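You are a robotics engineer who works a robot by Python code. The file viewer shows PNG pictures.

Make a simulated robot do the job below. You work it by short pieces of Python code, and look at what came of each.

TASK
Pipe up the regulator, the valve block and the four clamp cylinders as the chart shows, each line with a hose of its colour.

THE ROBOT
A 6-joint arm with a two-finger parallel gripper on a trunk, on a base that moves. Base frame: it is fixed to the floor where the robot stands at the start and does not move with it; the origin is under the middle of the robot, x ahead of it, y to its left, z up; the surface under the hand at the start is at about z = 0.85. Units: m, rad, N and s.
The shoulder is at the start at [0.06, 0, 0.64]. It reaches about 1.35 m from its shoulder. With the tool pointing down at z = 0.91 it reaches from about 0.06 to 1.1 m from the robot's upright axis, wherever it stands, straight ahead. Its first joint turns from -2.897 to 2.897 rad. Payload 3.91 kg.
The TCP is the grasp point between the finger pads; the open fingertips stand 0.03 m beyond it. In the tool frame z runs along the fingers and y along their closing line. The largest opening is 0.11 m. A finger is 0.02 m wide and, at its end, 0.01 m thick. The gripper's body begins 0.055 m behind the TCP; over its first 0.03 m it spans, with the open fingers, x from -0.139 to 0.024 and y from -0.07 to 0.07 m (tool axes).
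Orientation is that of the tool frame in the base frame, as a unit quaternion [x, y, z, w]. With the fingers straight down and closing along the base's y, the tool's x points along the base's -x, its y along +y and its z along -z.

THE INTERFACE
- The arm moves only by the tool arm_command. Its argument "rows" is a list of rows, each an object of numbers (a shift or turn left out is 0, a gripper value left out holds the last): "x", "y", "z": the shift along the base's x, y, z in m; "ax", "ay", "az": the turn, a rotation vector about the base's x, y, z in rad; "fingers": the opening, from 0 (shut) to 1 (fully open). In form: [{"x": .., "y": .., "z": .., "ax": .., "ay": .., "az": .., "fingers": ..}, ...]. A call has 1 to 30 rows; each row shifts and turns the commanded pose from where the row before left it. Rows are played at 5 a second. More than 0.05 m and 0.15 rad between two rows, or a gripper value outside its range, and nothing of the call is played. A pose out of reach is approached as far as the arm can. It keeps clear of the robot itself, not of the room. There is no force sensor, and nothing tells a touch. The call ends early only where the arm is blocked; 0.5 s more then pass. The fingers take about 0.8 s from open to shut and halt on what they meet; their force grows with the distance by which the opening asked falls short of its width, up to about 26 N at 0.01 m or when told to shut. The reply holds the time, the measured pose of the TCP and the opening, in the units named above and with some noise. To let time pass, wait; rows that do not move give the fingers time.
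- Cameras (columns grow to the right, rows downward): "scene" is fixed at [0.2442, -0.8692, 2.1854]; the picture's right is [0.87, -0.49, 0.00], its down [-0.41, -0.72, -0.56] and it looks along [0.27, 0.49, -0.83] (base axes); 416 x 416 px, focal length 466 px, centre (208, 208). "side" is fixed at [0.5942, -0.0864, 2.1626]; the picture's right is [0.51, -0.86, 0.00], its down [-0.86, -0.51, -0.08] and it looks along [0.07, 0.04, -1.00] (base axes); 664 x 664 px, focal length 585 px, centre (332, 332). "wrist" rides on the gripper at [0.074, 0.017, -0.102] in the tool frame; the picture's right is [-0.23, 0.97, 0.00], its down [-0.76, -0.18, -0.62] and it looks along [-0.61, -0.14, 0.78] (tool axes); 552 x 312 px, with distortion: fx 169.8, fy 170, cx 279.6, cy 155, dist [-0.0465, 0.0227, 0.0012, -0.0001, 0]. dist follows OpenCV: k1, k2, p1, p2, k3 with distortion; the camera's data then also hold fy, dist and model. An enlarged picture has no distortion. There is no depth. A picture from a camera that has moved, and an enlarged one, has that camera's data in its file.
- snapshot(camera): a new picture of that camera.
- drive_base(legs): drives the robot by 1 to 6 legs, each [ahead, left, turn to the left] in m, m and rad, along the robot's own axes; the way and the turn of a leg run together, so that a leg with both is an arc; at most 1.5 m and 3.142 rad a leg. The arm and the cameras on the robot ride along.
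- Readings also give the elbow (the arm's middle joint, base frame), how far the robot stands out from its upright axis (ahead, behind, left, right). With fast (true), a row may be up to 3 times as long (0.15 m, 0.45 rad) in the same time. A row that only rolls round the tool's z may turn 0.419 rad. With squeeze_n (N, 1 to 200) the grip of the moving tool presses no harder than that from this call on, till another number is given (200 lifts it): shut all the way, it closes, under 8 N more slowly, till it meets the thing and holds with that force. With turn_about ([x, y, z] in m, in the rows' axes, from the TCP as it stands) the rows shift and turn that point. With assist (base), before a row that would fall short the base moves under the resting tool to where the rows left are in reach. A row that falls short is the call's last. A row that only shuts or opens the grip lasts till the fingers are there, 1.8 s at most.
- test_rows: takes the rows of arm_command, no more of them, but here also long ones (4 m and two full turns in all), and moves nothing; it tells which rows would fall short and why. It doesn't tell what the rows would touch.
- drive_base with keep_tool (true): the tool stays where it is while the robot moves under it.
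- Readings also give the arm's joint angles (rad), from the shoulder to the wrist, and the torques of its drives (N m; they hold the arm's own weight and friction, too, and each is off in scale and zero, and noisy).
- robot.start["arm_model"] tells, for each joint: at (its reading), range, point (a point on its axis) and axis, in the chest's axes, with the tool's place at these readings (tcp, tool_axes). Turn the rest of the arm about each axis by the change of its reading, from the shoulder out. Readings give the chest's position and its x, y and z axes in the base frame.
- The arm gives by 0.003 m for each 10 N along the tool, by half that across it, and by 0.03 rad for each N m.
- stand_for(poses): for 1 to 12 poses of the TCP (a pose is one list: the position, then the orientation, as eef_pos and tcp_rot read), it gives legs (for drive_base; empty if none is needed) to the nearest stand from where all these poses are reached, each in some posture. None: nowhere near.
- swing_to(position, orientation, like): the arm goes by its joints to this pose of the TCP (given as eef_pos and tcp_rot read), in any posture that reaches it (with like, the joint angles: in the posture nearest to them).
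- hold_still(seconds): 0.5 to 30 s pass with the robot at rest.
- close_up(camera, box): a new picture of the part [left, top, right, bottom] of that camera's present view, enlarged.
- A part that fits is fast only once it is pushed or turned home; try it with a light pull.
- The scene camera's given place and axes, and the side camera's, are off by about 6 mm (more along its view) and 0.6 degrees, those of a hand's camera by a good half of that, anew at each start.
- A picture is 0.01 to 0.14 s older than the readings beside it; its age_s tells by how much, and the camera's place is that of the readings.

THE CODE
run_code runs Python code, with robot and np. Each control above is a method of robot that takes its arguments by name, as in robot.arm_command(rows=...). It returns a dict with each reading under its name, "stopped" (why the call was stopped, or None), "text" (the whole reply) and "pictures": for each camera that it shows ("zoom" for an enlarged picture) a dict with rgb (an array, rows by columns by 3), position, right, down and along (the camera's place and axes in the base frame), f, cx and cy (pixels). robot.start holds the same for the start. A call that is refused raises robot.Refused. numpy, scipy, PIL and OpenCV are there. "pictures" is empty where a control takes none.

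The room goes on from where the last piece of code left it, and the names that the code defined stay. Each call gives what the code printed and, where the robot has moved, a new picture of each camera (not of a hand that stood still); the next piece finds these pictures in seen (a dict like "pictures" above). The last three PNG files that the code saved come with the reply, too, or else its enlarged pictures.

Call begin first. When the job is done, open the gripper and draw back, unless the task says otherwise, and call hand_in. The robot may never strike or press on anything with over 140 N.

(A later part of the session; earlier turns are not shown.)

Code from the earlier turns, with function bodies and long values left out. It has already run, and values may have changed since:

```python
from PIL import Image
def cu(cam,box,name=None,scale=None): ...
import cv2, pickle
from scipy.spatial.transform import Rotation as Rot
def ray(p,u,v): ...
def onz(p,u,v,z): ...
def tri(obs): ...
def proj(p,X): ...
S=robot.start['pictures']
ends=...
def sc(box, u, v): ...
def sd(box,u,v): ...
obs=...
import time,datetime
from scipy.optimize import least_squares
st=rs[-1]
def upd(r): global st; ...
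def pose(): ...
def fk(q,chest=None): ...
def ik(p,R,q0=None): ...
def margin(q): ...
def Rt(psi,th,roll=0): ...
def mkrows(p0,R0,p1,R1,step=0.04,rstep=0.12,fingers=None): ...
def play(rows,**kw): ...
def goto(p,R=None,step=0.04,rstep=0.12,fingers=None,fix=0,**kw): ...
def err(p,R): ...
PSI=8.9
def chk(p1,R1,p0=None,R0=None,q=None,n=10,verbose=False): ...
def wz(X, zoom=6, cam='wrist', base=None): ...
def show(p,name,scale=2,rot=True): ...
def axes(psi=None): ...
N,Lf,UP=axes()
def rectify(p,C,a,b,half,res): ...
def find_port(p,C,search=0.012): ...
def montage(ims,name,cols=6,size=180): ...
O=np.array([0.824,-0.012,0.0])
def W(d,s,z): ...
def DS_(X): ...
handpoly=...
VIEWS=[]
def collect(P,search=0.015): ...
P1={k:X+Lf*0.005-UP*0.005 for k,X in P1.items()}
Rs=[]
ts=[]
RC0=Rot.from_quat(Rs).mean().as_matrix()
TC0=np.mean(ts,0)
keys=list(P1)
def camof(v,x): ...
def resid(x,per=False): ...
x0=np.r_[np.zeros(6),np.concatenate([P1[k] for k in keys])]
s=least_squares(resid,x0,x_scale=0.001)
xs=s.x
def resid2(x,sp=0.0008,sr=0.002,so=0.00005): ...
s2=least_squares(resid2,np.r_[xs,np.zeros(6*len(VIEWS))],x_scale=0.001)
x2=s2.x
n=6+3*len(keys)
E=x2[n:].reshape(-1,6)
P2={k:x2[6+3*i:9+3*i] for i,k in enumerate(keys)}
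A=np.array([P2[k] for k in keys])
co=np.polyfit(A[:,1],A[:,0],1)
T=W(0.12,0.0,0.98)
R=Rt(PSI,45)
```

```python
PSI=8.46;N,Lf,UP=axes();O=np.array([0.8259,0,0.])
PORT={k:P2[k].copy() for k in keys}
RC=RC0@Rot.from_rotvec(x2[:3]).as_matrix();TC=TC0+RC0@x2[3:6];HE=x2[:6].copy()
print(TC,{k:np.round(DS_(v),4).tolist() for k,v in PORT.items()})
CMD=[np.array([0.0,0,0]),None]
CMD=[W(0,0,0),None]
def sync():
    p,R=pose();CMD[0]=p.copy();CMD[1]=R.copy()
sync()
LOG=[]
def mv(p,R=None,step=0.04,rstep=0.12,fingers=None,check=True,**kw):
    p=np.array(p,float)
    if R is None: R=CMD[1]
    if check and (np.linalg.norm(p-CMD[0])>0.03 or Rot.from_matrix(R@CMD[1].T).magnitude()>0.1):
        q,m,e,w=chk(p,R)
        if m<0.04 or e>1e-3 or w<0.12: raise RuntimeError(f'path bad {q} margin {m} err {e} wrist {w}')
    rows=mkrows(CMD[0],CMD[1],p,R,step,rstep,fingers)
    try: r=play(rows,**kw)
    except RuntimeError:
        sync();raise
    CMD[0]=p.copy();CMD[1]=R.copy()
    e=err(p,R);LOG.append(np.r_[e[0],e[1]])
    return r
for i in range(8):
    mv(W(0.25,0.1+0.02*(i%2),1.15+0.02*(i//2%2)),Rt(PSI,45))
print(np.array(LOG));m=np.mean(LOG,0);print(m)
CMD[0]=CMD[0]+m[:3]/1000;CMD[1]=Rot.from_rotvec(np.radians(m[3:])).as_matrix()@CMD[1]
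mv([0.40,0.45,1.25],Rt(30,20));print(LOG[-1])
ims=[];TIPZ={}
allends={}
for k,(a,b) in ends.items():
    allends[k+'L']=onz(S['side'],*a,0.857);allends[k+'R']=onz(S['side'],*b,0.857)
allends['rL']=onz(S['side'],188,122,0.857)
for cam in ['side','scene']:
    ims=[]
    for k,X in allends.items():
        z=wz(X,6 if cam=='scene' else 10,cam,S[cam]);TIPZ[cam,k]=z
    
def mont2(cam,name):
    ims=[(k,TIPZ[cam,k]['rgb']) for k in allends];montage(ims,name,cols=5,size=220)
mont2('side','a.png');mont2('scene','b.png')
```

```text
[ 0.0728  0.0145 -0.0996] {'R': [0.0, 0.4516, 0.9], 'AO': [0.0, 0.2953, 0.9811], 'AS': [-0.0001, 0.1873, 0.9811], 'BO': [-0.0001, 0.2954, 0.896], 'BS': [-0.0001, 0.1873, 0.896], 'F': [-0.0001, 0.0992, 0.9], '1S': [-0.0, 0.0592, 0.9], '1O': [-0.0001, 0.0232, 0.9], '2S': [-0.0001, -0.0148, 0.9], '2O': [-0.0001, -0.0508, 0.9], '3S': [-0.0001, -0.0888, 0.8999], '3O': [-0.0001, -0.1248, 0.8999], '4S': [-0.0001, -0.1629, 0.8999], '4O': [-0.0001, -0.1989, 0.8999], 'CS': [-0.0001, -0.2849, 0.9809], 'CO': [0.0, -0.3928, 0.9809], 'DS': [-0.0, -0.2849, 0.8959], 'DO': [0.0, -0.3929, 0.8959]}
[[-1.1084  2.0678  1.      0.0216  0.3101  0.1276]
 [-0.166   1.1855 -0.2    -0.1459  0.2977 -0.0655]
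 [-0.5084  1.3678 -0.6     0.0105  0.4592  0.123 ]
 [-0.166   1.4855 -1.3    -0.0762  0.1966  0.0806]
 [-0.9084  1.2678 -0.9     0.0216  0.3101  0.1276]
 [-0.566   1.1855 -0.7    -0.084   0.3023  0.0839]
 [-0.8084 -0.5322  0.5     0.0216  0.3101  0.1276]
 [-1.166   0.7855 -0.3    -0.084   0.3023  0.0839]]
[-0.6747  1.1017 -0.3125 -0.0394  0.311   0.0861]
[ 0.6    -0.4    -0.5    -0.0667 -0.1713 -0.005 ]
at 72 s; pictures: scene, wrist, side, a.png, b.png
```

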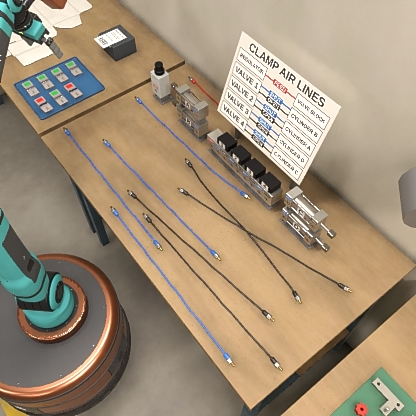

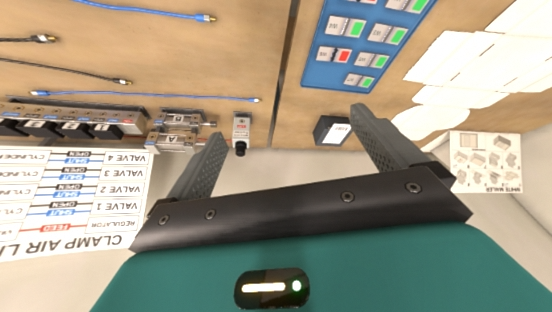

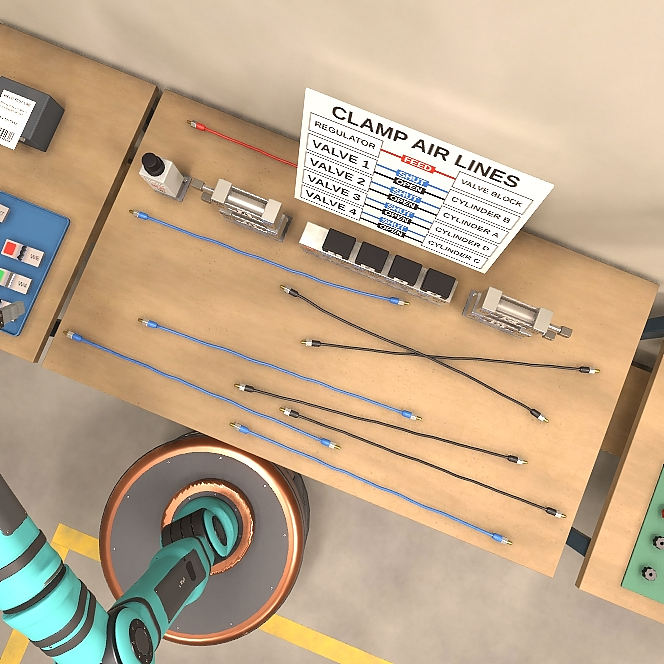

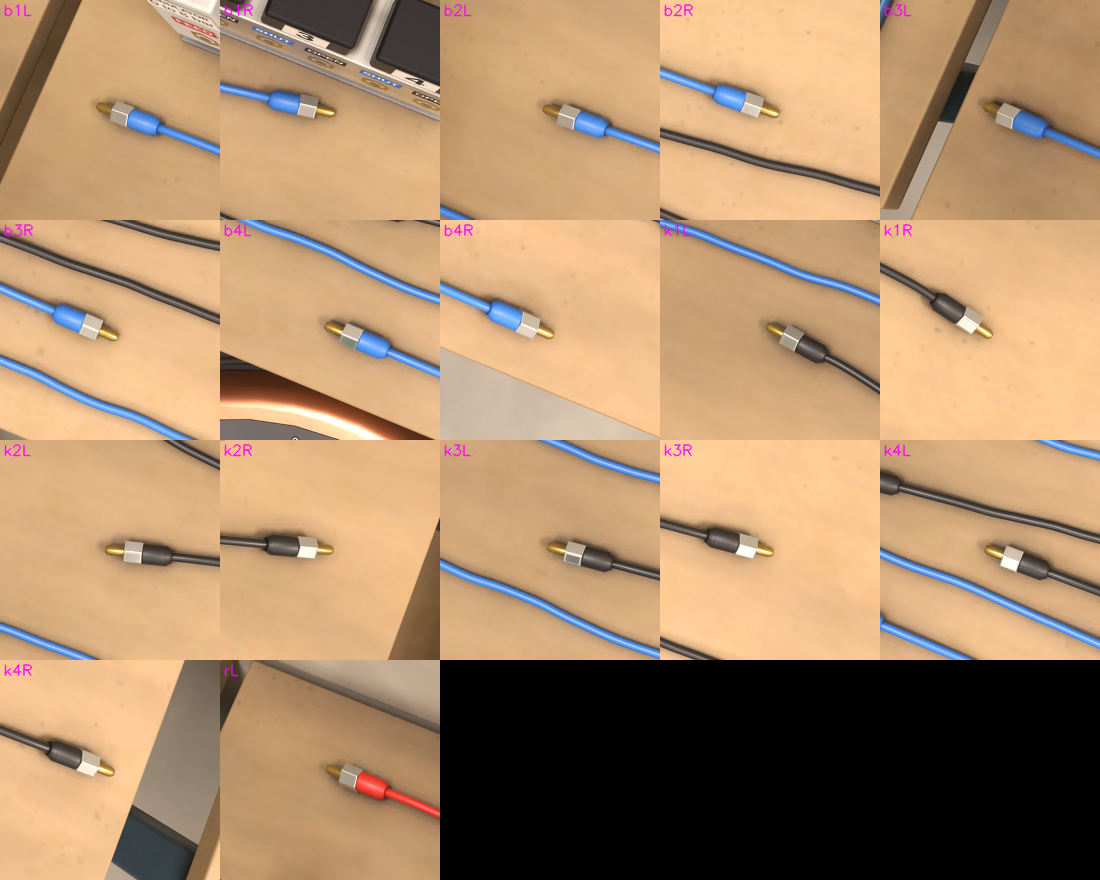

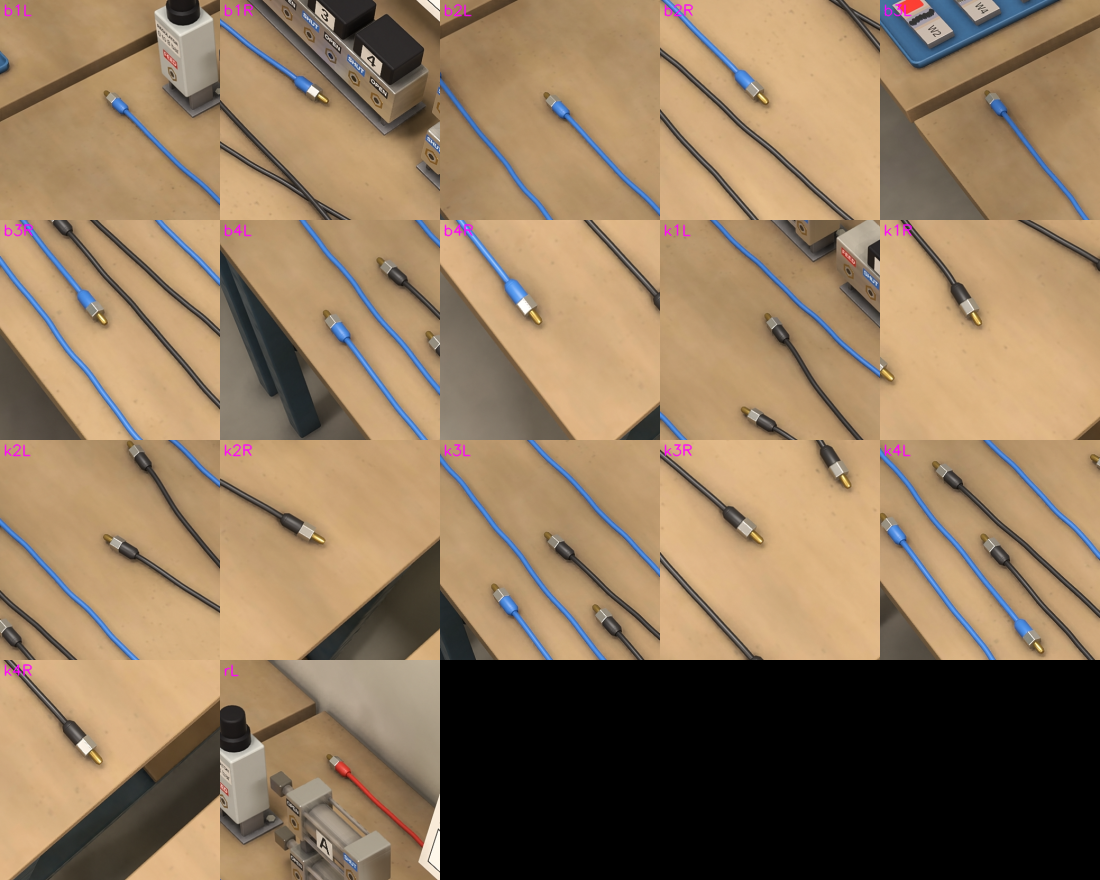

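```python
tips_side={'b1L':(96,105),'b1R':(116,113),'b2L':(103,108),'b2R':(119,114),'b3L':(103,107),'b3R':(118,117),'b4L':(105,105),'b4R':(114,115),'k1L':(106,106),'k1R':(112,117),'k2L':(105,109),'k2R':(113,110),'k3L':(107,107),'k3R':(114,112),'k4L':(105,109),'k4R':(114,113),'rL':(106,109)}
tips_scene={'b1L':(105,91),'b1R':(108,102),'b2L':(105,93),'b2R':(108,103),'b3L':(107,91),'b3R':(106,104),'b4L':(105,91),'b4R':(102,104),'k1L':(106,94),'k1R':(101,105),'k2L':(104,96),'k2R':(105,102),'k3L':(106,93),'k3R':(103,103),'k4L':(103,95),'k4R':(101,104),'rL':(108,95)}
CAL={'side':np.zeros(6),'scene':np.zeros(6),'wrist':HE}
def fixc(p,cam,x=None):
    x=CAL[cam] if x is None else x
    Rc=Rot.from_matrix(np.stack([p['right'],p['down'],p['along']],1)).as_matrix()
    q=dict(p);q['position']=np.array(p['position'])+Rc@x[3:6];R2=Rc@Rot.from_rotvec(x[:3]).as_matrix()
    q['right'],q['down'],q['along']=R2.T;q['cam']=cam;return q
tk=list(tips_side)
def rcal(x):
    out=[];xa,xb=x[:6],x[6:12];zt=x[12]
    sa=fixc(S['side'],'side',xa);sb=fixc(S['scene'],'scene',xb)
    for k,o in obs.items():
        out.append((proj(sb,PORT[k])[0]-o[0][1:])/0.12);out.append((proj(sa,PORT[k])[0]-o[1][1:])/0.25)
    for i,k in enumerate(tk):
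        X=np.r_[x[13+2*i:15+2*i],zt]
        for cam,xx,t in (('side',xa,tips_side),('scene',xb,tips_scene)):
            z=TIPZ[cam,k];sc_=z['rgb'].shape[0]/220
            out.append((proj(fixc(z,cam,xx),X)[0]-np.array(t[k])*sc_)/sc_/1.0)
    out+= [xa[:3]/0.008,xa[3:]/0.008,xb[:3]/0.008,xb[3:]/0.008]
    return np.concatenate(out)
s=least_squares(rcal,np.r_[np.zeros(12),0.857,np.concatenate([allends[k][:2] for k in tk])],x_scale=0.001)
print(s.x[:13],np.sqrt(np.mean(s.fun**2)));print(np.round(s.fun[:72].reshape(-1,4),1).T)
CAL['side']=s.x[:6].copy();CAL['scene']=s.x[6:12].copy()
TIP={k:np.r_[s.x[13+2*i:15+2*i],s.x[12]] for i,k in enumerate(tk)}
for k in tk: print(k,TIP[k],DS_(TIP[k]))
def snap(cam): return fixc(robot.snapshot(camera=cam)['pictures'][cam],cam)
BASE={c:fixc(S[c],c) for c in ('side','scene')}
def zoom(X,cam='wrist',k=6):
    base=BASE[cam] if cam!='wrist' else snap('wrist')
    return fixc(wz(X,k,cam,base),cam)
mv([0.6,0.05,1.1],Rt(25,10))
mv(TIP['k2L']+np.array([0.02,0,0.06]),Rt(22,10))
zA=zoom(TIP['k2L']+np.array([0.008,-0.018,0]),k=4);show(zA,'a.png')
```

```text
[-0.0015  0.002   0.0052 -0.0019 -0.0044  0.0052 -0.0094  0.0001 -0.0025
  0.0064 -0.0033  0.0077  0.8565] 0.5007074077629438
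[[-0.5  0.1 -0.   1.1  0.5  0.4  0.2 -0.2 -0.1  0.7 -0.6 -0.3  0.1  0.
   0.   0.3 -0.6  0.3]
 [-0.6 -0.9  0.5 -0.3  1.6 -0.5 -0.2  0.9  0.5  0.  -0.7  0.1 -2.  -0.7
   0.4  0.4  0.3  0.8]
 [-0.7  0.5  0.  -0.7  0.5  0.3  0.   0.3  0.  -0.3 -0.4 -0.6 -0.4  0.4
   0.8 -0.4  0.  -0.9]
 [-0.3  0.2  0.3  0.2  0.3  0.9  0.2 -0.   0.3  0.2 -0.1 -0.2  0.3 -0.5
  -0.8  0.1  0.5 -0.7]]
b1L [0.6886 0.5044 0.8565] [0.0616 0.5191 0.8565]
b1R [ 0.8283 -0.1502  0.8565] [ 0.0197 -0.149   0.8565]
b2L [0.4889 0.3549 0.8565] [0.2811 0.4007 0.8565]
b2R [ 0.6202 -0.3011  0.8565] [ 0.2477 -0.2676  0.8565]
b3L [0.3802 0.4835 0.8565] [0.3698 0.5439 0.8565]
b3R [ 0.4744 -0.1788  0.8565] [ 0.374  -0.1252  0.8565]
b4L [0.3964 0.0588 0.8565] [0.4162 0.1213 0.8565]
b4R [ 0.4885 -0.6042  0.8565] [ 0.4226 -0.5479  0.8565]
k1L [0.7153 0.1212 0.8565] [0.0915 0.1361 0.8565]
k1R [ 0.7575 -0.5454  0.8565] [ 0.1479 -0.5294  0.8565]
k2L [0.6308 0.0167 0.8565] [0.1905 0.0452 0.8565]
k2R [ 0.9138 -0.589   0.8565] [-0.0003 -0.5955  0.8565]
k3L [0.4737 0.0939 0.8565] [0.3345 0.1447 0.8565]
k3R [ 0.6571 -0.5496  0.8565] [ 0.2478 -0.5188  0.8565]
k4L [ 0.4804 -0.0195  0.8565] [0.3446 0.0316 0.8565]
k4R [ 0.5973 -0.6776  0.8565] [ 0.3258 -0.6366  0.8565]
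rL [0.9324 0.5006 0.8565] [-0.179   0.4795  0.8565]
at 77 s; pictures: scene, wrist, side, a.png
```

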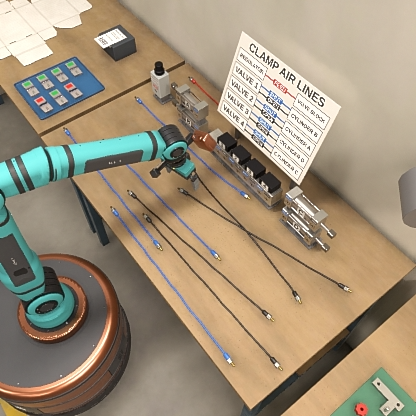

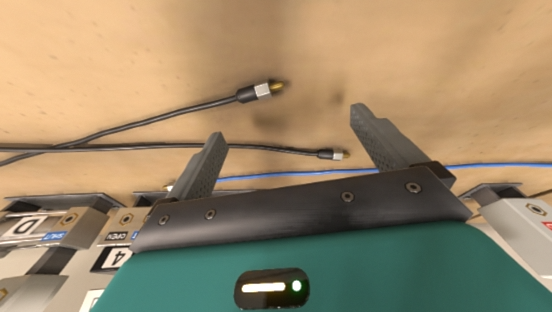

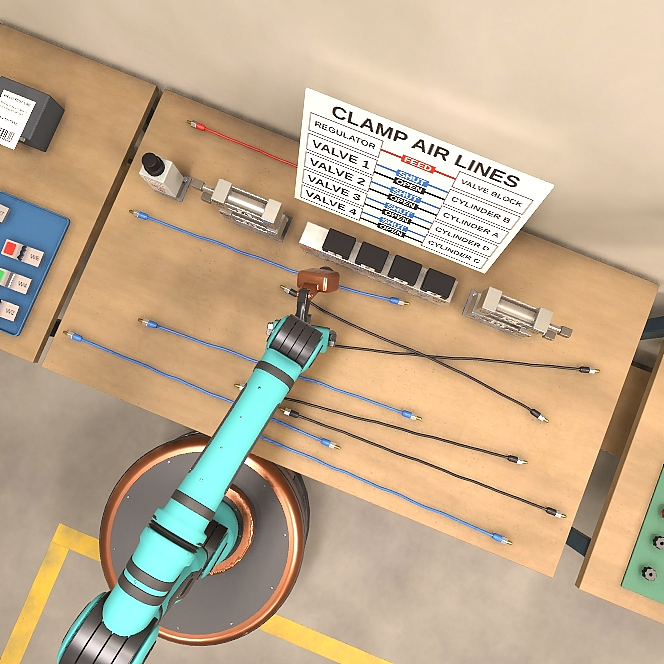

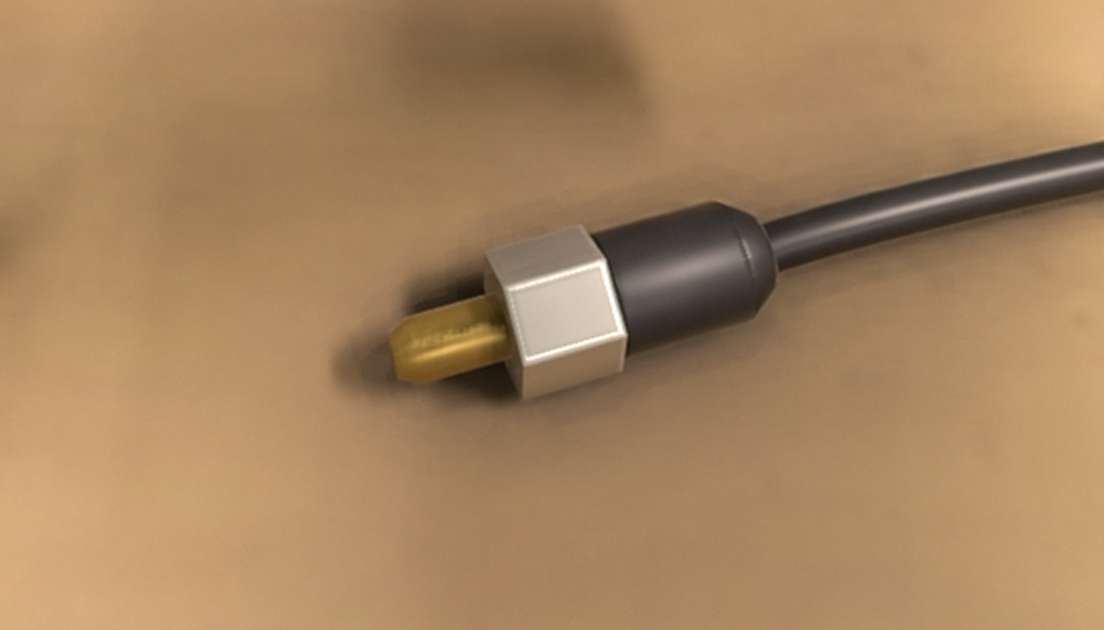

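```python
a=onz(zA,(1104-395)/2,(630-355)/2,0.857);b=onz(zA,(1104-770)/2,(630-246)/2,0.857)
ax=(a-b)/np.linalg.norm(a-b);print(a,b,np.linalg.norm(a-b),np.degrees(np.arctan2(ax[1],ax[0])),TIP['k2L'])
C=(a+b)/2;vd=C-zA['position'];w=np.cross(ax,vd);w/=np.linalg.norm(w)
im,g=rectify(zA,C,ax,w,0.025,0.00005)
for i in range(-25,26):
    x=int((i*0.001+0.025)/0.00005)
    cv2.line(im,(x,780),(x,800 if i%5 else 820),(0,0,255),1);cv2.line(im,(20,x),(40 if i%5 else 60,x),(0,0,255),1)
    if i%5==0: cv2.putText(im,str(i),(x-10,845),0,0.6,(0,0,255),1)
Image.fromarray(im).save('a.png')
# fingers shut, for their place in the picture
mv(CMD[0]+np.array([-0.03,0,0.1]));mv(CMD[0],fingers=0.125);print(st['grip_width'])
p,R=pose();zF=zoom(p+R[:,2]*0.015,k=3)
def tcam(z):  # camera expressed in the tool frame
    q=dict(z);q['position']=TC;q['right'],q['down'],q['along']=RC.T;return q
im=cv2.resize(zF['rgb'],None,fx=2,fy=2,interpolation=cv2.INTER_CUBIC);w_=st['grip_width']/2
for y in (-w_,w_):
    pts=proj(tcam(zF),np.array([[0.01,y,-0.02],[0.01,y,0.03],[-0.01,y,0.03],[-0.01,y,-0.02]]))*2
    cv2.polylines(im,[np.int32(pts*16)],False,(0,255,0),1,cv2.LINE_AA,4)
show(im,'b.png',1)
```

```text
[0.6307 0.0152 0.857 ] [ 0.6498 -0.0264  0.857 ] 0.045790177217726734 114.64007246537125 [0.6308 0.0167 0.8565]
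0.0131
at 79 s; pictures: scene, wrist, side, a.png, b.png
```

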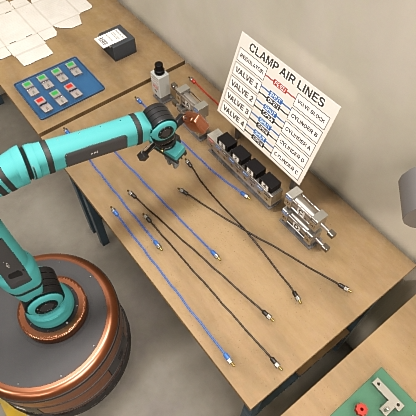

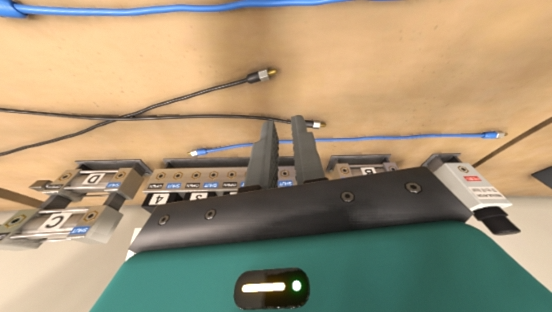

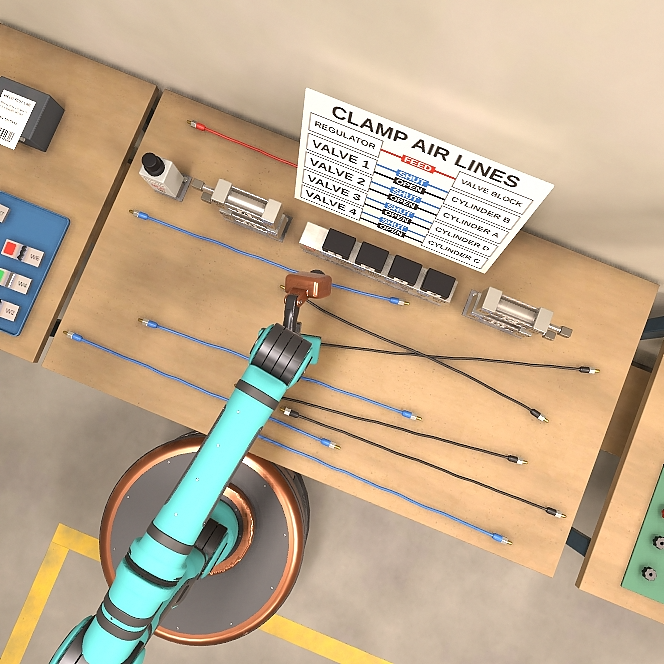

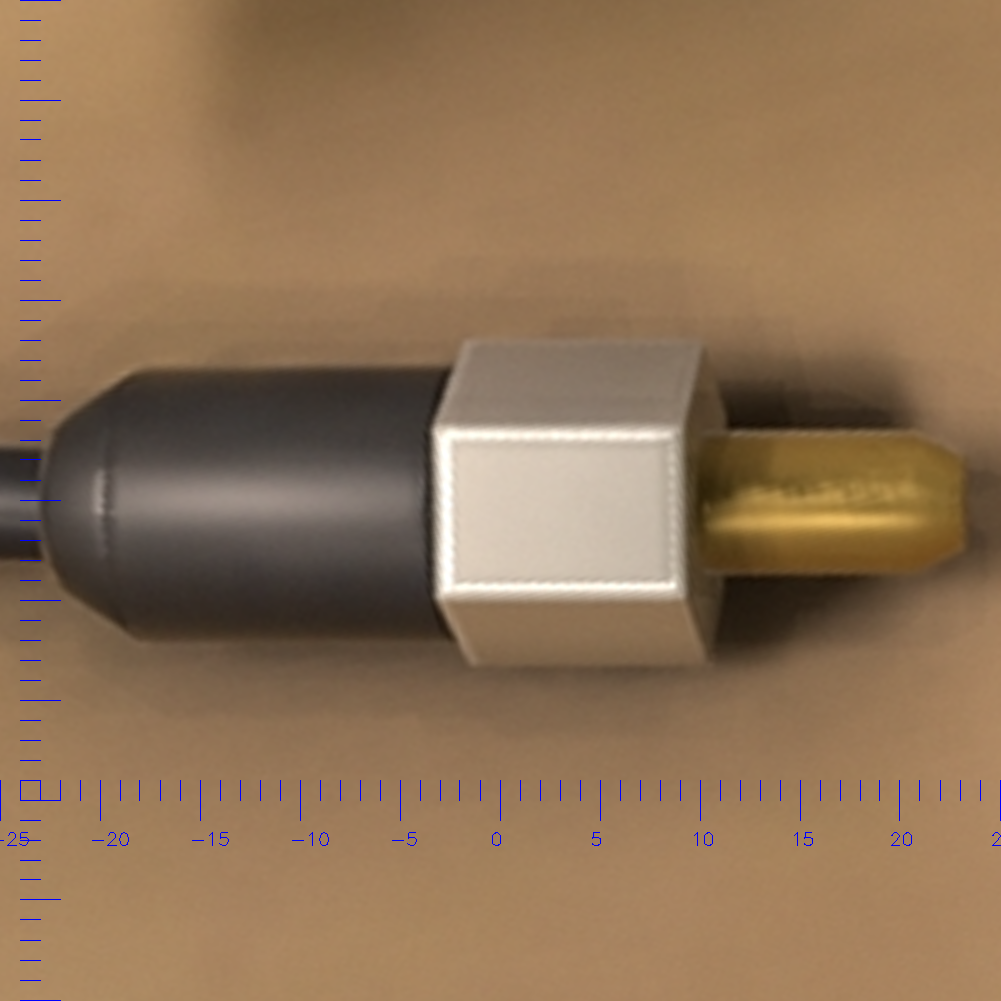

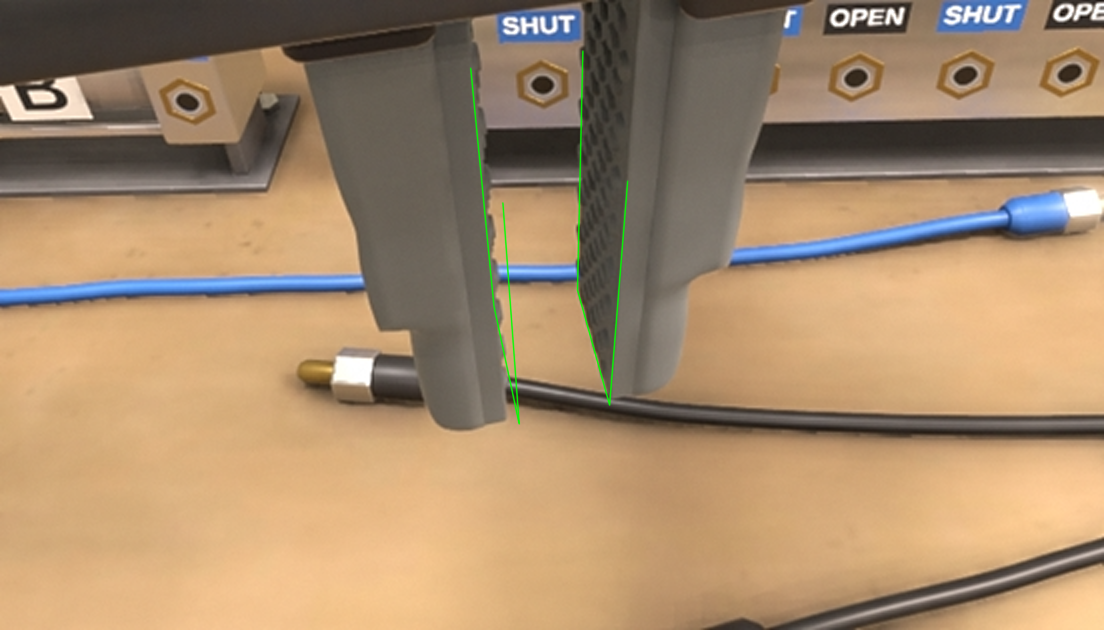

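```python
from scipy.spatial import ConvexHull
def ring(s,r,n=24,ph=0):
    a=np.arange(n)*2*np.pi/n+ph;return np.stack([np.full(n,s),r*np.cos(a),r*np.sin(a)],1)/1000
PARTS=[np.vstack([ring(12.3,2.2),ring(10,3.5),ring(0,3.5)]),np.vstack([ring(0,8.08,6),ring(-12,8.08,6)]),np.vstack([ring(-12,6.75),ring(-28.8,6.75),ring(-32.5,3.8)])]
HOSE=np.vstack([ring(-32.5,3.2),ring(-60,5.0)])
def plugR(x): # heading, pitch(up), roll  [rad]
    return Rot.from_euler('ZYX',[x[3],-x[4],x[5]]).as_matrix()
def hull2(uv): return ConvexHull(uv).vertices
def inside(poly,pts,m=0):
    pf=poly.astype(np.float32);return np.array([cv2.pointPolygonTest(pf,(float(a),float(b)),True)>-m for a,b in pts],bool)
def samples(z,x,occ=(),ds=0.0012):
    R=plugR(x);o=x[:3];cs=(R.T@(z['position']-o))[0]*1000
    Pw=[P@R.T+o for P in PARTS];UV=[proj(z,P) for P in Pw];H=[hull2(u) for u in UV]
    ppm=z['f']/((o-z['position'])@z['along'])
    front={0:[],1:[],2:[]}
    if cs>0: front[1]+=[0];front[2]+=[0,1]
    elif cs>-12: front[0]+=[1];front[2]+=[1]
    else: front[0]+=[1,2];front[1]+=[2]
    hu=proj(z,HOSE@R.T+o);hp=hu[hull2(hu)]
    out=[];nr=[];lab=[]
    for i in range(3):
        h=H[i];pts=[];ns=[];acc=0
        for a,b in zip(h,np.roll(h,-1)):
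            d=UV[i][b]-UV[i][a];L=np.linalg.norm(d)
            if L<1e-6: continue
            t=acc
            while t<L:
                pts.append(PARTS[i][a]+(PARTS[i][b]-PARTS[i][a])*t/L);ns.append([d[1]/L,-d[0]/L]);t+=ds*ppm
            acc=t-L
        pts=np.array(pts);ns=np.array(ns);u=proj(z,pts@R.T+o);ok=np.ones(len(u),bool)
        for j in front[i]: ok&=~inside(UV[j][H[j]],u,0.0003*ppm)
        if cs<-32 or i==2: ok&=~inside(hp,u,0.0003*ppm)
        for poly in occ: ok&=~inside(poly,u,0.0004*ppm)
        Hh,Ww=z['rgb'].shape[:2];ok&=(u[:,0]>3)&(u[:,0]<Ww-3)&(u[:,1]>3)&(u[:,1]<Hh-3)
        out.append(pts[ok]);nr.append(ns[ok]);lab+= [i]*ok.sum()
    return np.vstack(out),np.vstack(nr),ppm,np.array(lab)
def prep(z):
    if '_g' not in z:
        lab=cv2.cvtColor(z['rgb'],cv2.COLOR_RGB2LAB).astype(np.float32)*np.array([0.7,1.5,1.5],np.float32)
        lab=cv2.GaussianBlur(lab,(0,0),1.0)
        z['_g']=(cv2.Sobel(lab,cv2.CV_32F,1,0)/8,cv2.Sobel(lab,cv2.CV_32F,0,1)/8)
    return z['_g']
def gsamp(z,u,n):
    gx,gy=prep(z);sh=u.shape[:-1];mx=(u[...,0]-0.5).astype(np.float32).reshape(sh[0],-1);my=(u[...,1]-0.5).astype(np.float32).reshape(sh[0],-1)
    a=cv2.remap(gx,mx,my,cv2.INTER_LINEAR);b=cv2.remap(gy,mx,my,cv2.INTER_LINEAR)
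    n=np.broadcast_to(n,u.shape).reshape(sh[0],-1,2)
    return np.linalg.norm(a*n[...,:1]+b*n[...,1:],axis=-1).reshape(sh)
def fitplug(views,x0,sig,occf=None,ranges=(0.002,0.0012,0.0008,0.0005),prior=None):
    x=np.array(x0,float);xp=x.copy() if prior is None else np.array(prior);sig=np.array(sig,float)
    for rg in ranges:
        data=[]
        for z in views:
            pts,ns,ppm,lab=samples(z,x,occf(z) if occf else ())
            if len(pts)<3: continue
            u=proj(z,pts@plugR(x).T+x[:3]);t=np.linspace(-1,1,41)*max(rg*ppm,1.5)
            g=gsamp(z,u[:,None,:]+ns[:,None,:]*t[None,:,None],ns[:,None,:])
            g2=g*np.exp(-0.5*(t/t[-1])**2)[None]
            j=g2.argmax(1);gm=g[np.arange(len(j)),j];ok=(j>0)&(j<40)&(gm>1.2)
            data.append((z,pts[ok],ns[ok],(u+ns*t[j][:,None])[ok],np.clip(gm[ok]/6,0.2,1),ppm,len(pts)))
        def f(x):
            o=[(((proj(z,p@plugR(x).T+x[:3])-tg)*ns).sum(1)/ppm*1000/0.25) for z,p,ns,tg,w,ppm,_ in data]
            o=[np.sign(r)*np.sqrt(np.log1p(r*r))*d[4]*0.5 for r,d in zip(o,data)]
            return np.concatenate(o+[(x-xp)/sig])
        x=least_squares(f,x,x_scale=[1e-3]*3+[0.05]*3).x
    q=[]
    for z,p,ns,tg,w,ppm,n in data:
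        r=((proj(z,p@plugR(x).T+x[:3])-tg)*ns).sum(1)/ppm*1000;q.append((int((np.abs(r)<0.3).sum()),n))
    return x,q
def score(z,x,occ=()):
    pts,ns,ppm,lab=samples(z,x,occ);u=proj(z,pts@plugR(x).T+x[:3])
    return np.minimum(gsamp(z,u[:,None],ns[:,None]),12).mean()
def search_plug(z,X,psi,rad=0.015,dpsi=25,zz=0.857):
    best=[]
    g=np.arange(-rad,rad+1e-6,0.0007);D=np.stack([*np.meshgrid(g,g),np.zeros((len(g),len(g)))],-1).reshape(-1,3)
    X=np.r_[X[:2],zz];du=proj(z,X+D)-proj(z,X)
    for h in np.arange(psi-dpsi,psi+dpsi+0.1,3):
        x=np.r_[X,np.radians(h),0,0];pts,ns,ppm,lab=samples(z,x);u=proj(z,pts@plugR(x).T+x[:3])
        sc_=np.minimum(gsamp(z,u[None]+du[:,None],ns[None]),10).mean(1);i=sc_.argmax();best.append((sc_[i],np.r_[X+D[i],np.radians(h),0,0]))
    return max(best,key=lambda t:t[0])
def draw(z,x,occ=(),half=0.035,size=500,col=(0,255,0),extra=None):
    c=proj(z,x[:3]-plugR(x)[:,0]*0.010)[0];ppm=z['f']/((x[:3]-z['position'])@z['along']);k=size/(2*half*ppm)
    M=np.array([[k,0,size/2-0.5-k*(c[0]-0.5)],[0,k,size/2-0.5-k*(c[1]-0.5)]]);im=cv2.warpAffine(z['rgb'],M,(size,size),flags=cv2.INTER_CUBIC)
    tf=lambda u:(u-c)*k+size/2-0.5
    pts,ns,_,_=samples(z,x,occ)
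    for u in tf(proj(z,pts@plugR(x).T+x[:3])): cv2.circle(im,(int(u[0]*16),int(u[1]*16)),18,col,-1,cv2.LINE_AA,4)
    for poly in occ: cv2.polylines(im,[np.int32(tf(poly)*16)],True,(255,255,0),1,cv2.LINE_AA,4)
    if extra is not None:
        for u in tf(proj(z,extra)): cv2.circle(im,(int(u[0]*16),int(u[1]*16)),16,(255,0,255),-1,cv2.LINE_AA,4)
    if z.get('cam')=='wrist': im=np.ascontiguousarray(im[::-1,::-1])
    return im
def fmt(x): return f"{x[:3]} dsz {DS_(x[:3])} head {np.degrees(x[3]):.1f} pitch {np.degrees(x[4]):.1f} roll {np.degrees(x[5]):.0f}"
PL={};ims=[];t0=time.time()
for k in tk:
    h=100 if k[-1]=='L' else -80
    zs=[fixc(TIPZ[c,k],c) for c in ('side','scene')]
    sc_,x=search_plug(zs[0],TIP[k]-0.012*axes(h)[0],h,0.008,27)
    x,q=fitplug(zs,x,[.003,.003,.003,.1,.1,.4]);PL[k]=x;print(k,round(sc_,1),fmt(x),q)
    if k in('b1L','k1L','k2L','rL'): ims+=[(k,draw(z,x)) for z in zs]
print(time.time()-t0)
x,q=fitplug([zA],PL['k2L'],[.003,.003,.003,.1,.1,.4]);print(fmt(x),q);ims.append(('w',draw(zA,x)))
montage(ims,'a.png',3,380)
```

```text
b1L 6.8 [0.6907 0.4902 0.8573] dsz [0.0616 0.5048 0.8573] head 100.7 pitch 1.2 roll 7 [(93, 108), (81, 97)]
b1R 7.4 [ 0.8237 -0.1376  0.8579] dsz [ 0.0224 -0.1358  0.8579] head -72.8 pitch 3.3 roll -8 [(106, 106), (67, 103)]
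b2L 6.8 [0.4915 0.3417 0.857 ] dsz [0.2805 0.3872 0.857 ] head 101.2 pitch 1.2 roll -2 [(89, 108), (86, 98)]
b2R 7.6 [ 0.6173 -0.2885  0.8589] dsz [ 0.2487 -0.2546  0.8589] head -78.5 pitch 5.6 roll -6 [(94, 109), (72, 104)]
b3L 7.3 [0.3828 0.4703 0.8572] dsz [0.369  0.5303 0.8572] head 97.5 pitch 1.2 roll 17 [(87, 110), (80, 95)]
b3R 7.5 [ 0.4723 -0.1661  0.8582] dsz [ 0.3742 -0.1123  0.8582] head -81.4 pitch 3.3 roll -20 [(98, 107), (63, 103)]
b4L 7.4 [0.3981 0.0459 0.8567] dsz [0.4164 0.1083 0.8567] head 97.8 pitch 1.3 roll -4 [(98, 109), (90, 100)]
b4R 7.4 [ 0.487  -0.5905  0.8564] dsz [ 0.4221 -0.5343  0.8564] head -79.5 pitch -0.4 roll -18 [(98, 110), (87, 108)]
k1L 6.3 [0.7161 0.1079 0.8568] dsz [0.0927 0.1229 0.8568] head 92.6 pitch 1.8 roll -11 [(85, 107), (91, 99)]
k1R 6.4 [ 0.7582 -0.532   0.8565] dsz [ 0.1453 -0.5163  0.8565] head -93.3 pitch 1.5 roll 13 [(94, 108), (86, 109)]
k2L 6.7 [0.6359 0.0046 0.8566] dsz [0.1872 0.0325 0.8566] head 114.6 pitch 1.4 roll -22 [(96, 106), (89, 104)]
k2R 6.1 [ 0.9079 -0.5774  0.8562] dsz [ 0.0038 -0.5832  0.8562] head -64.7 pitch 1.1 roll 25 [(99, 109), (88, 111)]
k3L 6.5 [0.4774 0.0815 0.8567] dsz [0.3327 0.1319 0.8567] head 105.7 pitch 1.6 roll -11 [(87, 106), (92, 101)]
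k3R 6.8 [ 0.6539 -0.5363  0.8568] dsz [ 0.249  -0.5051  0.8568] head -71.1 pitch 0.9 roll -11 [(87, 108), (77, 108)]
k4L 6.8 [ 0.4826 -0.0319  0.8567] dsz [0.3442 0.0189 0.8567] head 100.0 pitch 1.3 roll -1 [(91, 108), (95, 102)]
k4R 6.8 [ 0.5951 -0.6646  0.8566] dsz [ 0.326  -0.6234  0.8566] head -79.7 pitch 0.8 roll 16 [(101, 110), (98, 112)]
rL 6.8 [0.9346 0.4875 0.8574] dsz [-0.1792  0.4662  0.8574] head 98.8 pitch 1.0 roll -15 [(102, 108), (78, 99)]
6.088210105895996
[0.6357 0.0038 0.8571] dsz [0.1875 0.0317 0.8571] head 115.0 pitch 1.0 roll -28 [(100, 107)]
at 79 s; pictures: a.png
```

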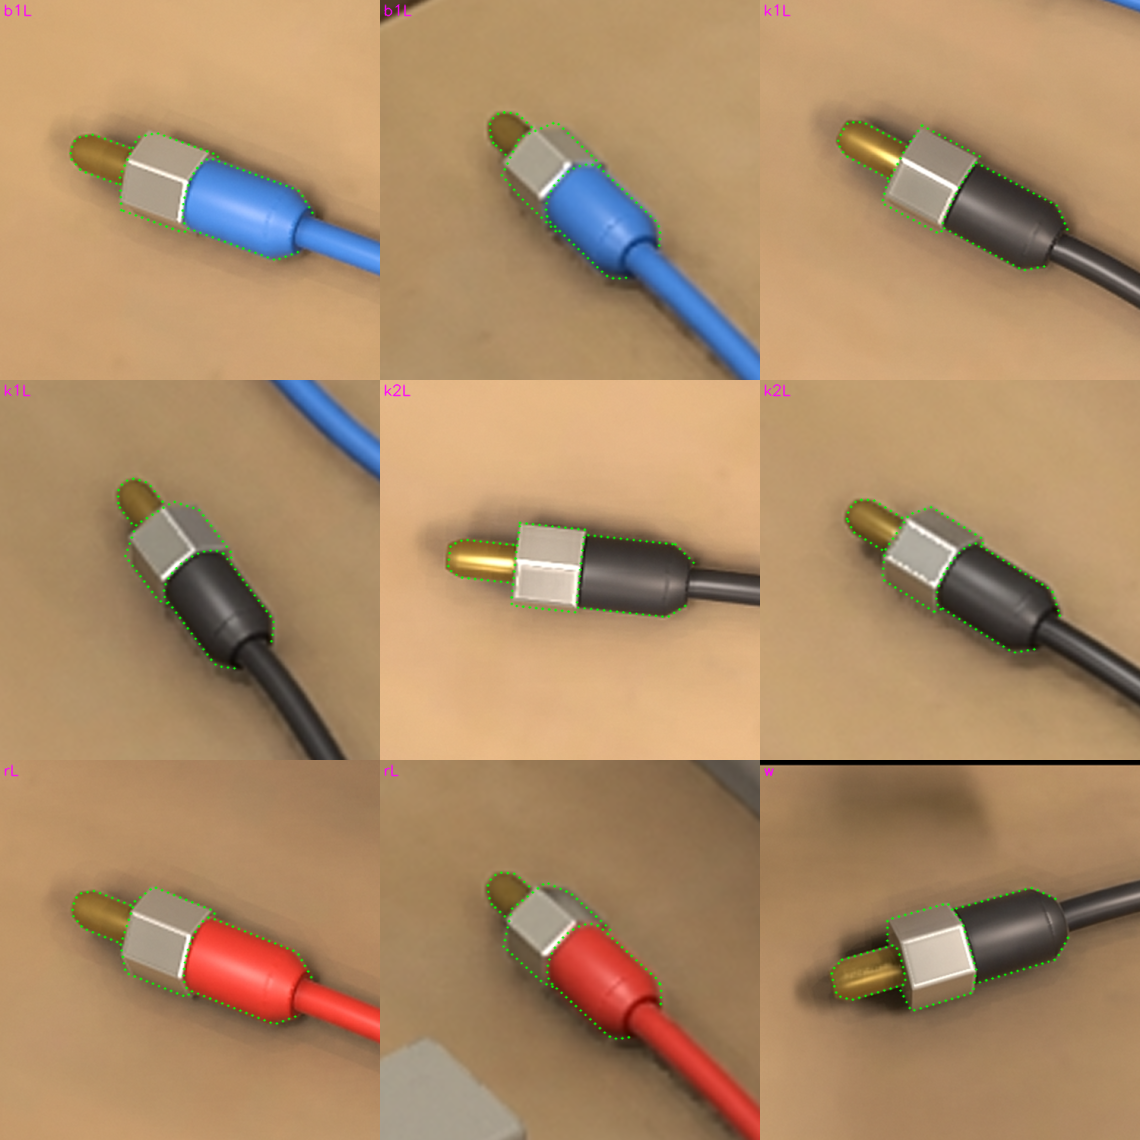

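```python
wb=tcam(snap('wrist'))
for uv in [(157,205),(437,163),(130,250),(472,215)]:
    o,d=ray(wb,*uv);print(uv,o+d*(-0.055-o[2])/d[2],o+d*(0.024-o[0])/d[0])
TH=45
def grasp_pose(x,th=TH,s=-0.020,dpsi=0,zc=None):
    psi=np.degrees(x[3]);R=Rt(psi+dpsi,th);a=plugR(x)[:,0]
    c=x[:3]+a*s;c[2]=max(0.8507,c[2]-0.0065) if zc is None else zc
    return c-R@np.array([0.01,0,0.03]),R
def finger_occ(z,p,R,w):
    cy=(R.T@(z['position']-p))[1];out=[]
    for sg in (1,-1):
        if sg*cy>w/2:
            for z0,z1,t in((0.0,0.03,0.0105),(-0.05,0.005,0.016)):
                B=np.array([[a,sg*b,c] for a in(-0.0102,0.0102) for b in(w/2,w/2+t) for c in(z0,z1)])@R.T+p
                u=proj(z,B);out.append(u[hull2(u)])
    return out
def toolfromcam(z):
    Rc=np.stack([z['right'],z['down'],z['along']],1);R=Rc@RC.T;return z['position']-R@TC,R
def near(psi): return (psi+180)%360-180
x=PL['k1R'];pg,Rg=grasp_pose(x)
mv(CMD[0]+np.array([0,0,0.05]),fingers=0.28)
mv(pg+np.array([0,0,0.14]),Rg)
mv(pg+np.array([0,0,0.025]),Rg);print(LOG[-1],st['joint angles'],st['grip_width'])
zw=zoom(x[:3],k=6);p,R=toolfromcam(zw)
xw,q=fitplug([zw],x,[.003,.003,.0005,.1,.02,.4],occf=lambda z:finger_occ(z,p,R,st['grip_width']));print(fmt(x));print(fmt(xw),q)
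zs=zoom(x[:3],'scene')
montage([('w',draw(zw,xw,finger_occ(zw,p,R,st['grip_width']))),('s',draw(zs,x,finger_occ(zs,p,R,st['grip_width'])))],'a.png',2,500)
```

```text
(157, 205) [ 0.0216 -0.0553 -0.055 ] [ 0.024  -0.0521 -0.0571]
(437, 163) [ 0.0222  0.0598 -0.055 ] [ 0.024   0.0582 -0.0566]
(130, 250) [-0.0178 -0.1065 -0.055 ] [ 0.024  -0.0507 -0.0756]
(472, 215) [-0.0176  0.087  -0.055 ] [ 0.024   0.0537 -0.0755]
[-0.3354  0.7421  2.6157 -0.2611 -0.0917  0.1124] [0.463, 0.36, 0.0, 1.525, -0.841, 1.063, 1.522] 0.0314
[ 0.7582 -0.532   0.8565] dsz [ 0.1453 -0.5163  0.8565] head -93.3 pitch 1.5 roll 13
[ 0.7566 -0.536   0.8567] dsz [ 0.1474 -0.52    0.8567] head -95.4 pitch 1.6 roll -3 [(50, 82)]
at 85 s; pictures: scene, wrist, side, a.png
```

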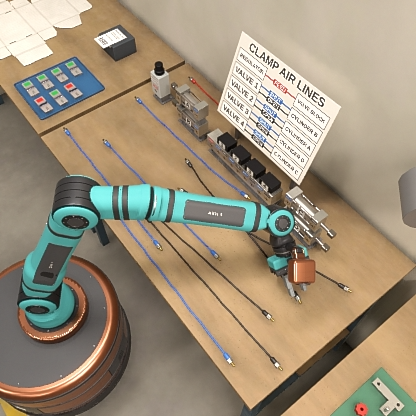

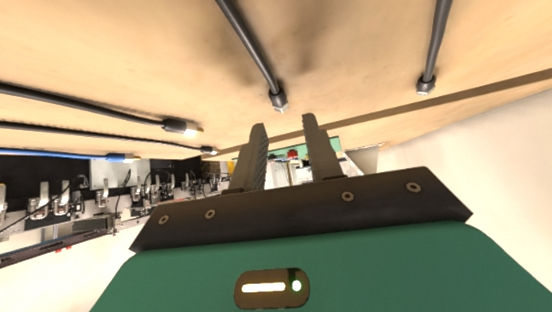

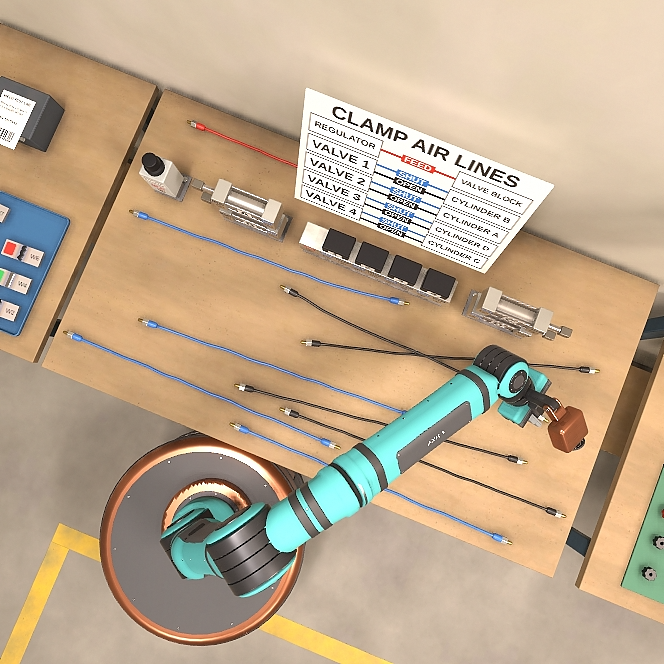

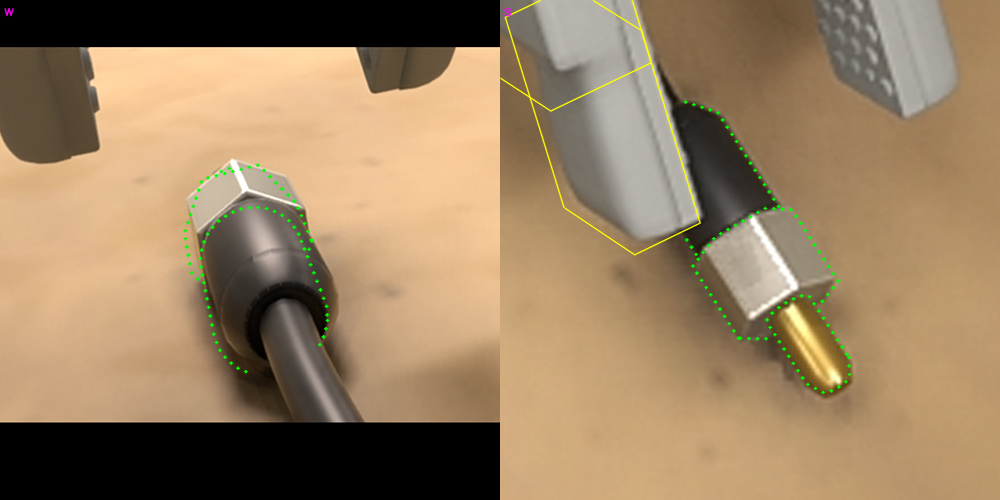

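```python
def meas():
    p,R=pose();p2,R2=toolfromcam(snap('wrist'))
    return (p+p2)/2,R2
def settle(p,R,tol=0.0007,n=2):
    # nudge the command until the mean of both readings agrees with p
    for i in range(n):
        pm,Rm=meas();e=p-pm
        if np.abs(e).max()<tol: break
        mv(CMD[0]+0.8*e,CMD[1])
    pm,Rm=meas();return (pm-p)*1000
print((meas()[0]-CMD[0])*1000)
mv(pg+np.array([0,0,0.004]),Rg,step=0.01);print((meas()[0]-CMD[0])*1000)
mv(pg,Rg);print((meas()[0]-CMD[0])*1000)
print(settle(pg,Rg))
play([dict(fingers=0.0)]);print(st['grip_width'],st['time'])
play([dict(x=0.0)]*2);print(st['grip_width'])
pc,Rc_=meas();print((pc-pg)*1000)
zw=zoom(x[:3]);zs=zoom(x[:3],'scene')
w=st['grip_width']
ims=[('w',draw(zw,x,finger_occ(zw,pc,Rc_,w))),('s',draw(zs,x,finger_occ(zs,pc,Rc_,w)))]
def totool(x,p,R): return R.T@(x[:3]-p),R.T@plugR(x)
def fromtool(h,p,R):
    e=Rot.from_matrix(R@h[1]).as_euler('ZYX');return np.r_[p+R@h[0],e[0],-e[1],e[2]]
HELD=totool(x,pc,Rc_);print(HELD)
mv(CMD[0]+np.array([0,0,0.05]),step=0.02)
p,R=meas();xh=fromtool(HELD,p,R);zw=zoom(xh[:3]);zs=zoom(xh[:3],'scene');print(st['grip_width'])
ims+=[('w',draw(zw,xh,finger_occ(zw,p,R,w))),('s',draw(zs,xh,finger_occ(zs,p,R,w)))]
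montage(ims,'a.png',2,500)
```

```text
[-0.9116  0.6883  2.3525]
[-0.596  -0.9833  0.4544]
[-0.7465 -0.2385  1.188 ]
[ 0.6264 -0.1899 -1.6549]
0.015 88.9
0.015
[-0.018  -0.8537 -0.79  ]
(array([-0.0081, -0.0001,  0.0389]), array([[-0.7242, -0.1512, -0.6728],
       [-0.0009,  0.9759, -0.2183],
       [ 0.6896, -0.1575, -0.7068]]))
0.015
at 91 s; pictures: scene, wrist, side, a.png
```

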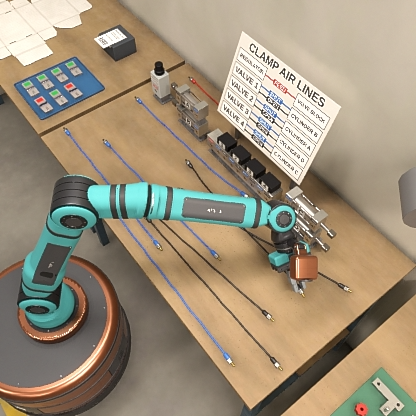

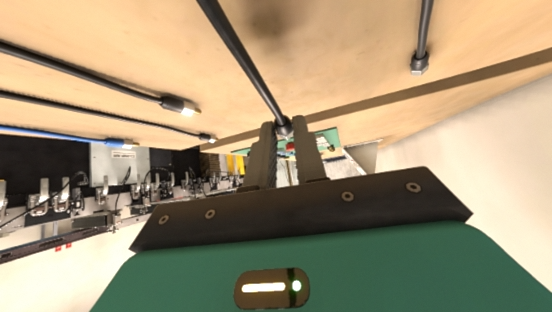

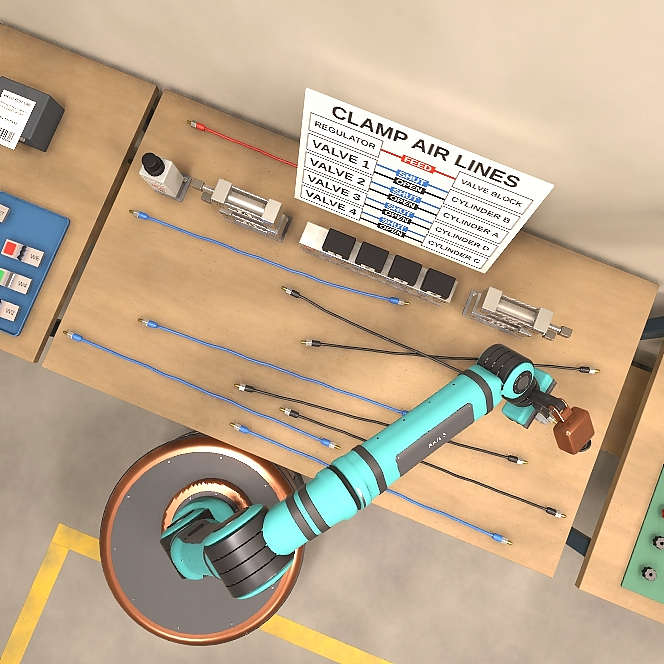

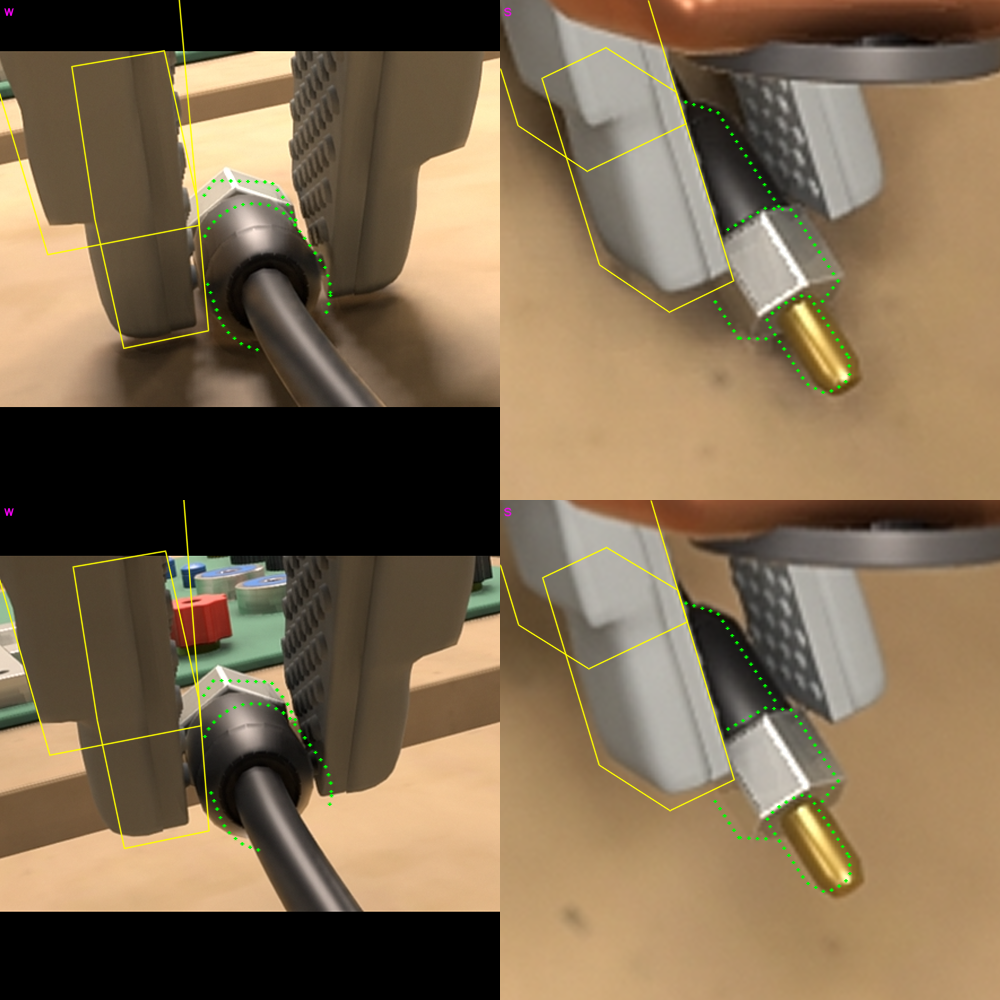

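```python
def tool_for(h,X,psi=PSI,th=TH,pitch=0.0):
    # tool pose which puts the held plug's origin at X, its axis along heading psi
    R=Rt(psi,th);a=R@h[1][:,0];t=axes(psi)[0]*np.cos(np.radians(pitch))+UP*np.sin(np.radians(pitch))
    v=np.cross(a,t);R=Rot.from_rotvec(v/max(np.linalg.norm(v),1e-9)*np.arcsin(np.linalg.norm(v))).as_matrix()@R
    return X-R@h[0],R
def mvplug(X,psi=PSI,pitch=0,step=0.03,rstep=0.1):
    # straight line of the plug, heading turned about the vertical the short way through the ports' side
    p0,R0=CMD[0].copy(),CMD[1].copy();X0=p0+R0@HELD[0];p1,R1=tool_for(HELD,X,psi,pitch=pitch)
    return mv(p1,R1,step,rstep)
mvplug(W(0.15,-0.46,0.925),-45)
mvplug(PORT['DO']-N*0.10+UP*0.03)
LAB={}
def label_ref(k,z=None):
    if z is None: z=zoom(PORT[k]+UP*0.01)
    d=find_port(z,PORT[k],0.005)
    if d['score']<0.8 or d['rms']>0.12: return None
    im,g=rectify(z,d['X']+UP*0.021,-Lf,-UP,0.017,0.0002);return im
base=snap('wrist');ims=[]
for k in PORT:
    c=proj(base,PORT[k])[0]
    if 15<c[0]<537 and 15<c[1]<297:
        im=label_ref(k)
        if im is not None: LAB[k]=im;ims.append((k,im))
montage(ims,'a.png')
```

```text
at 96 s; pictures: scene, wrist, side, a.png
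```

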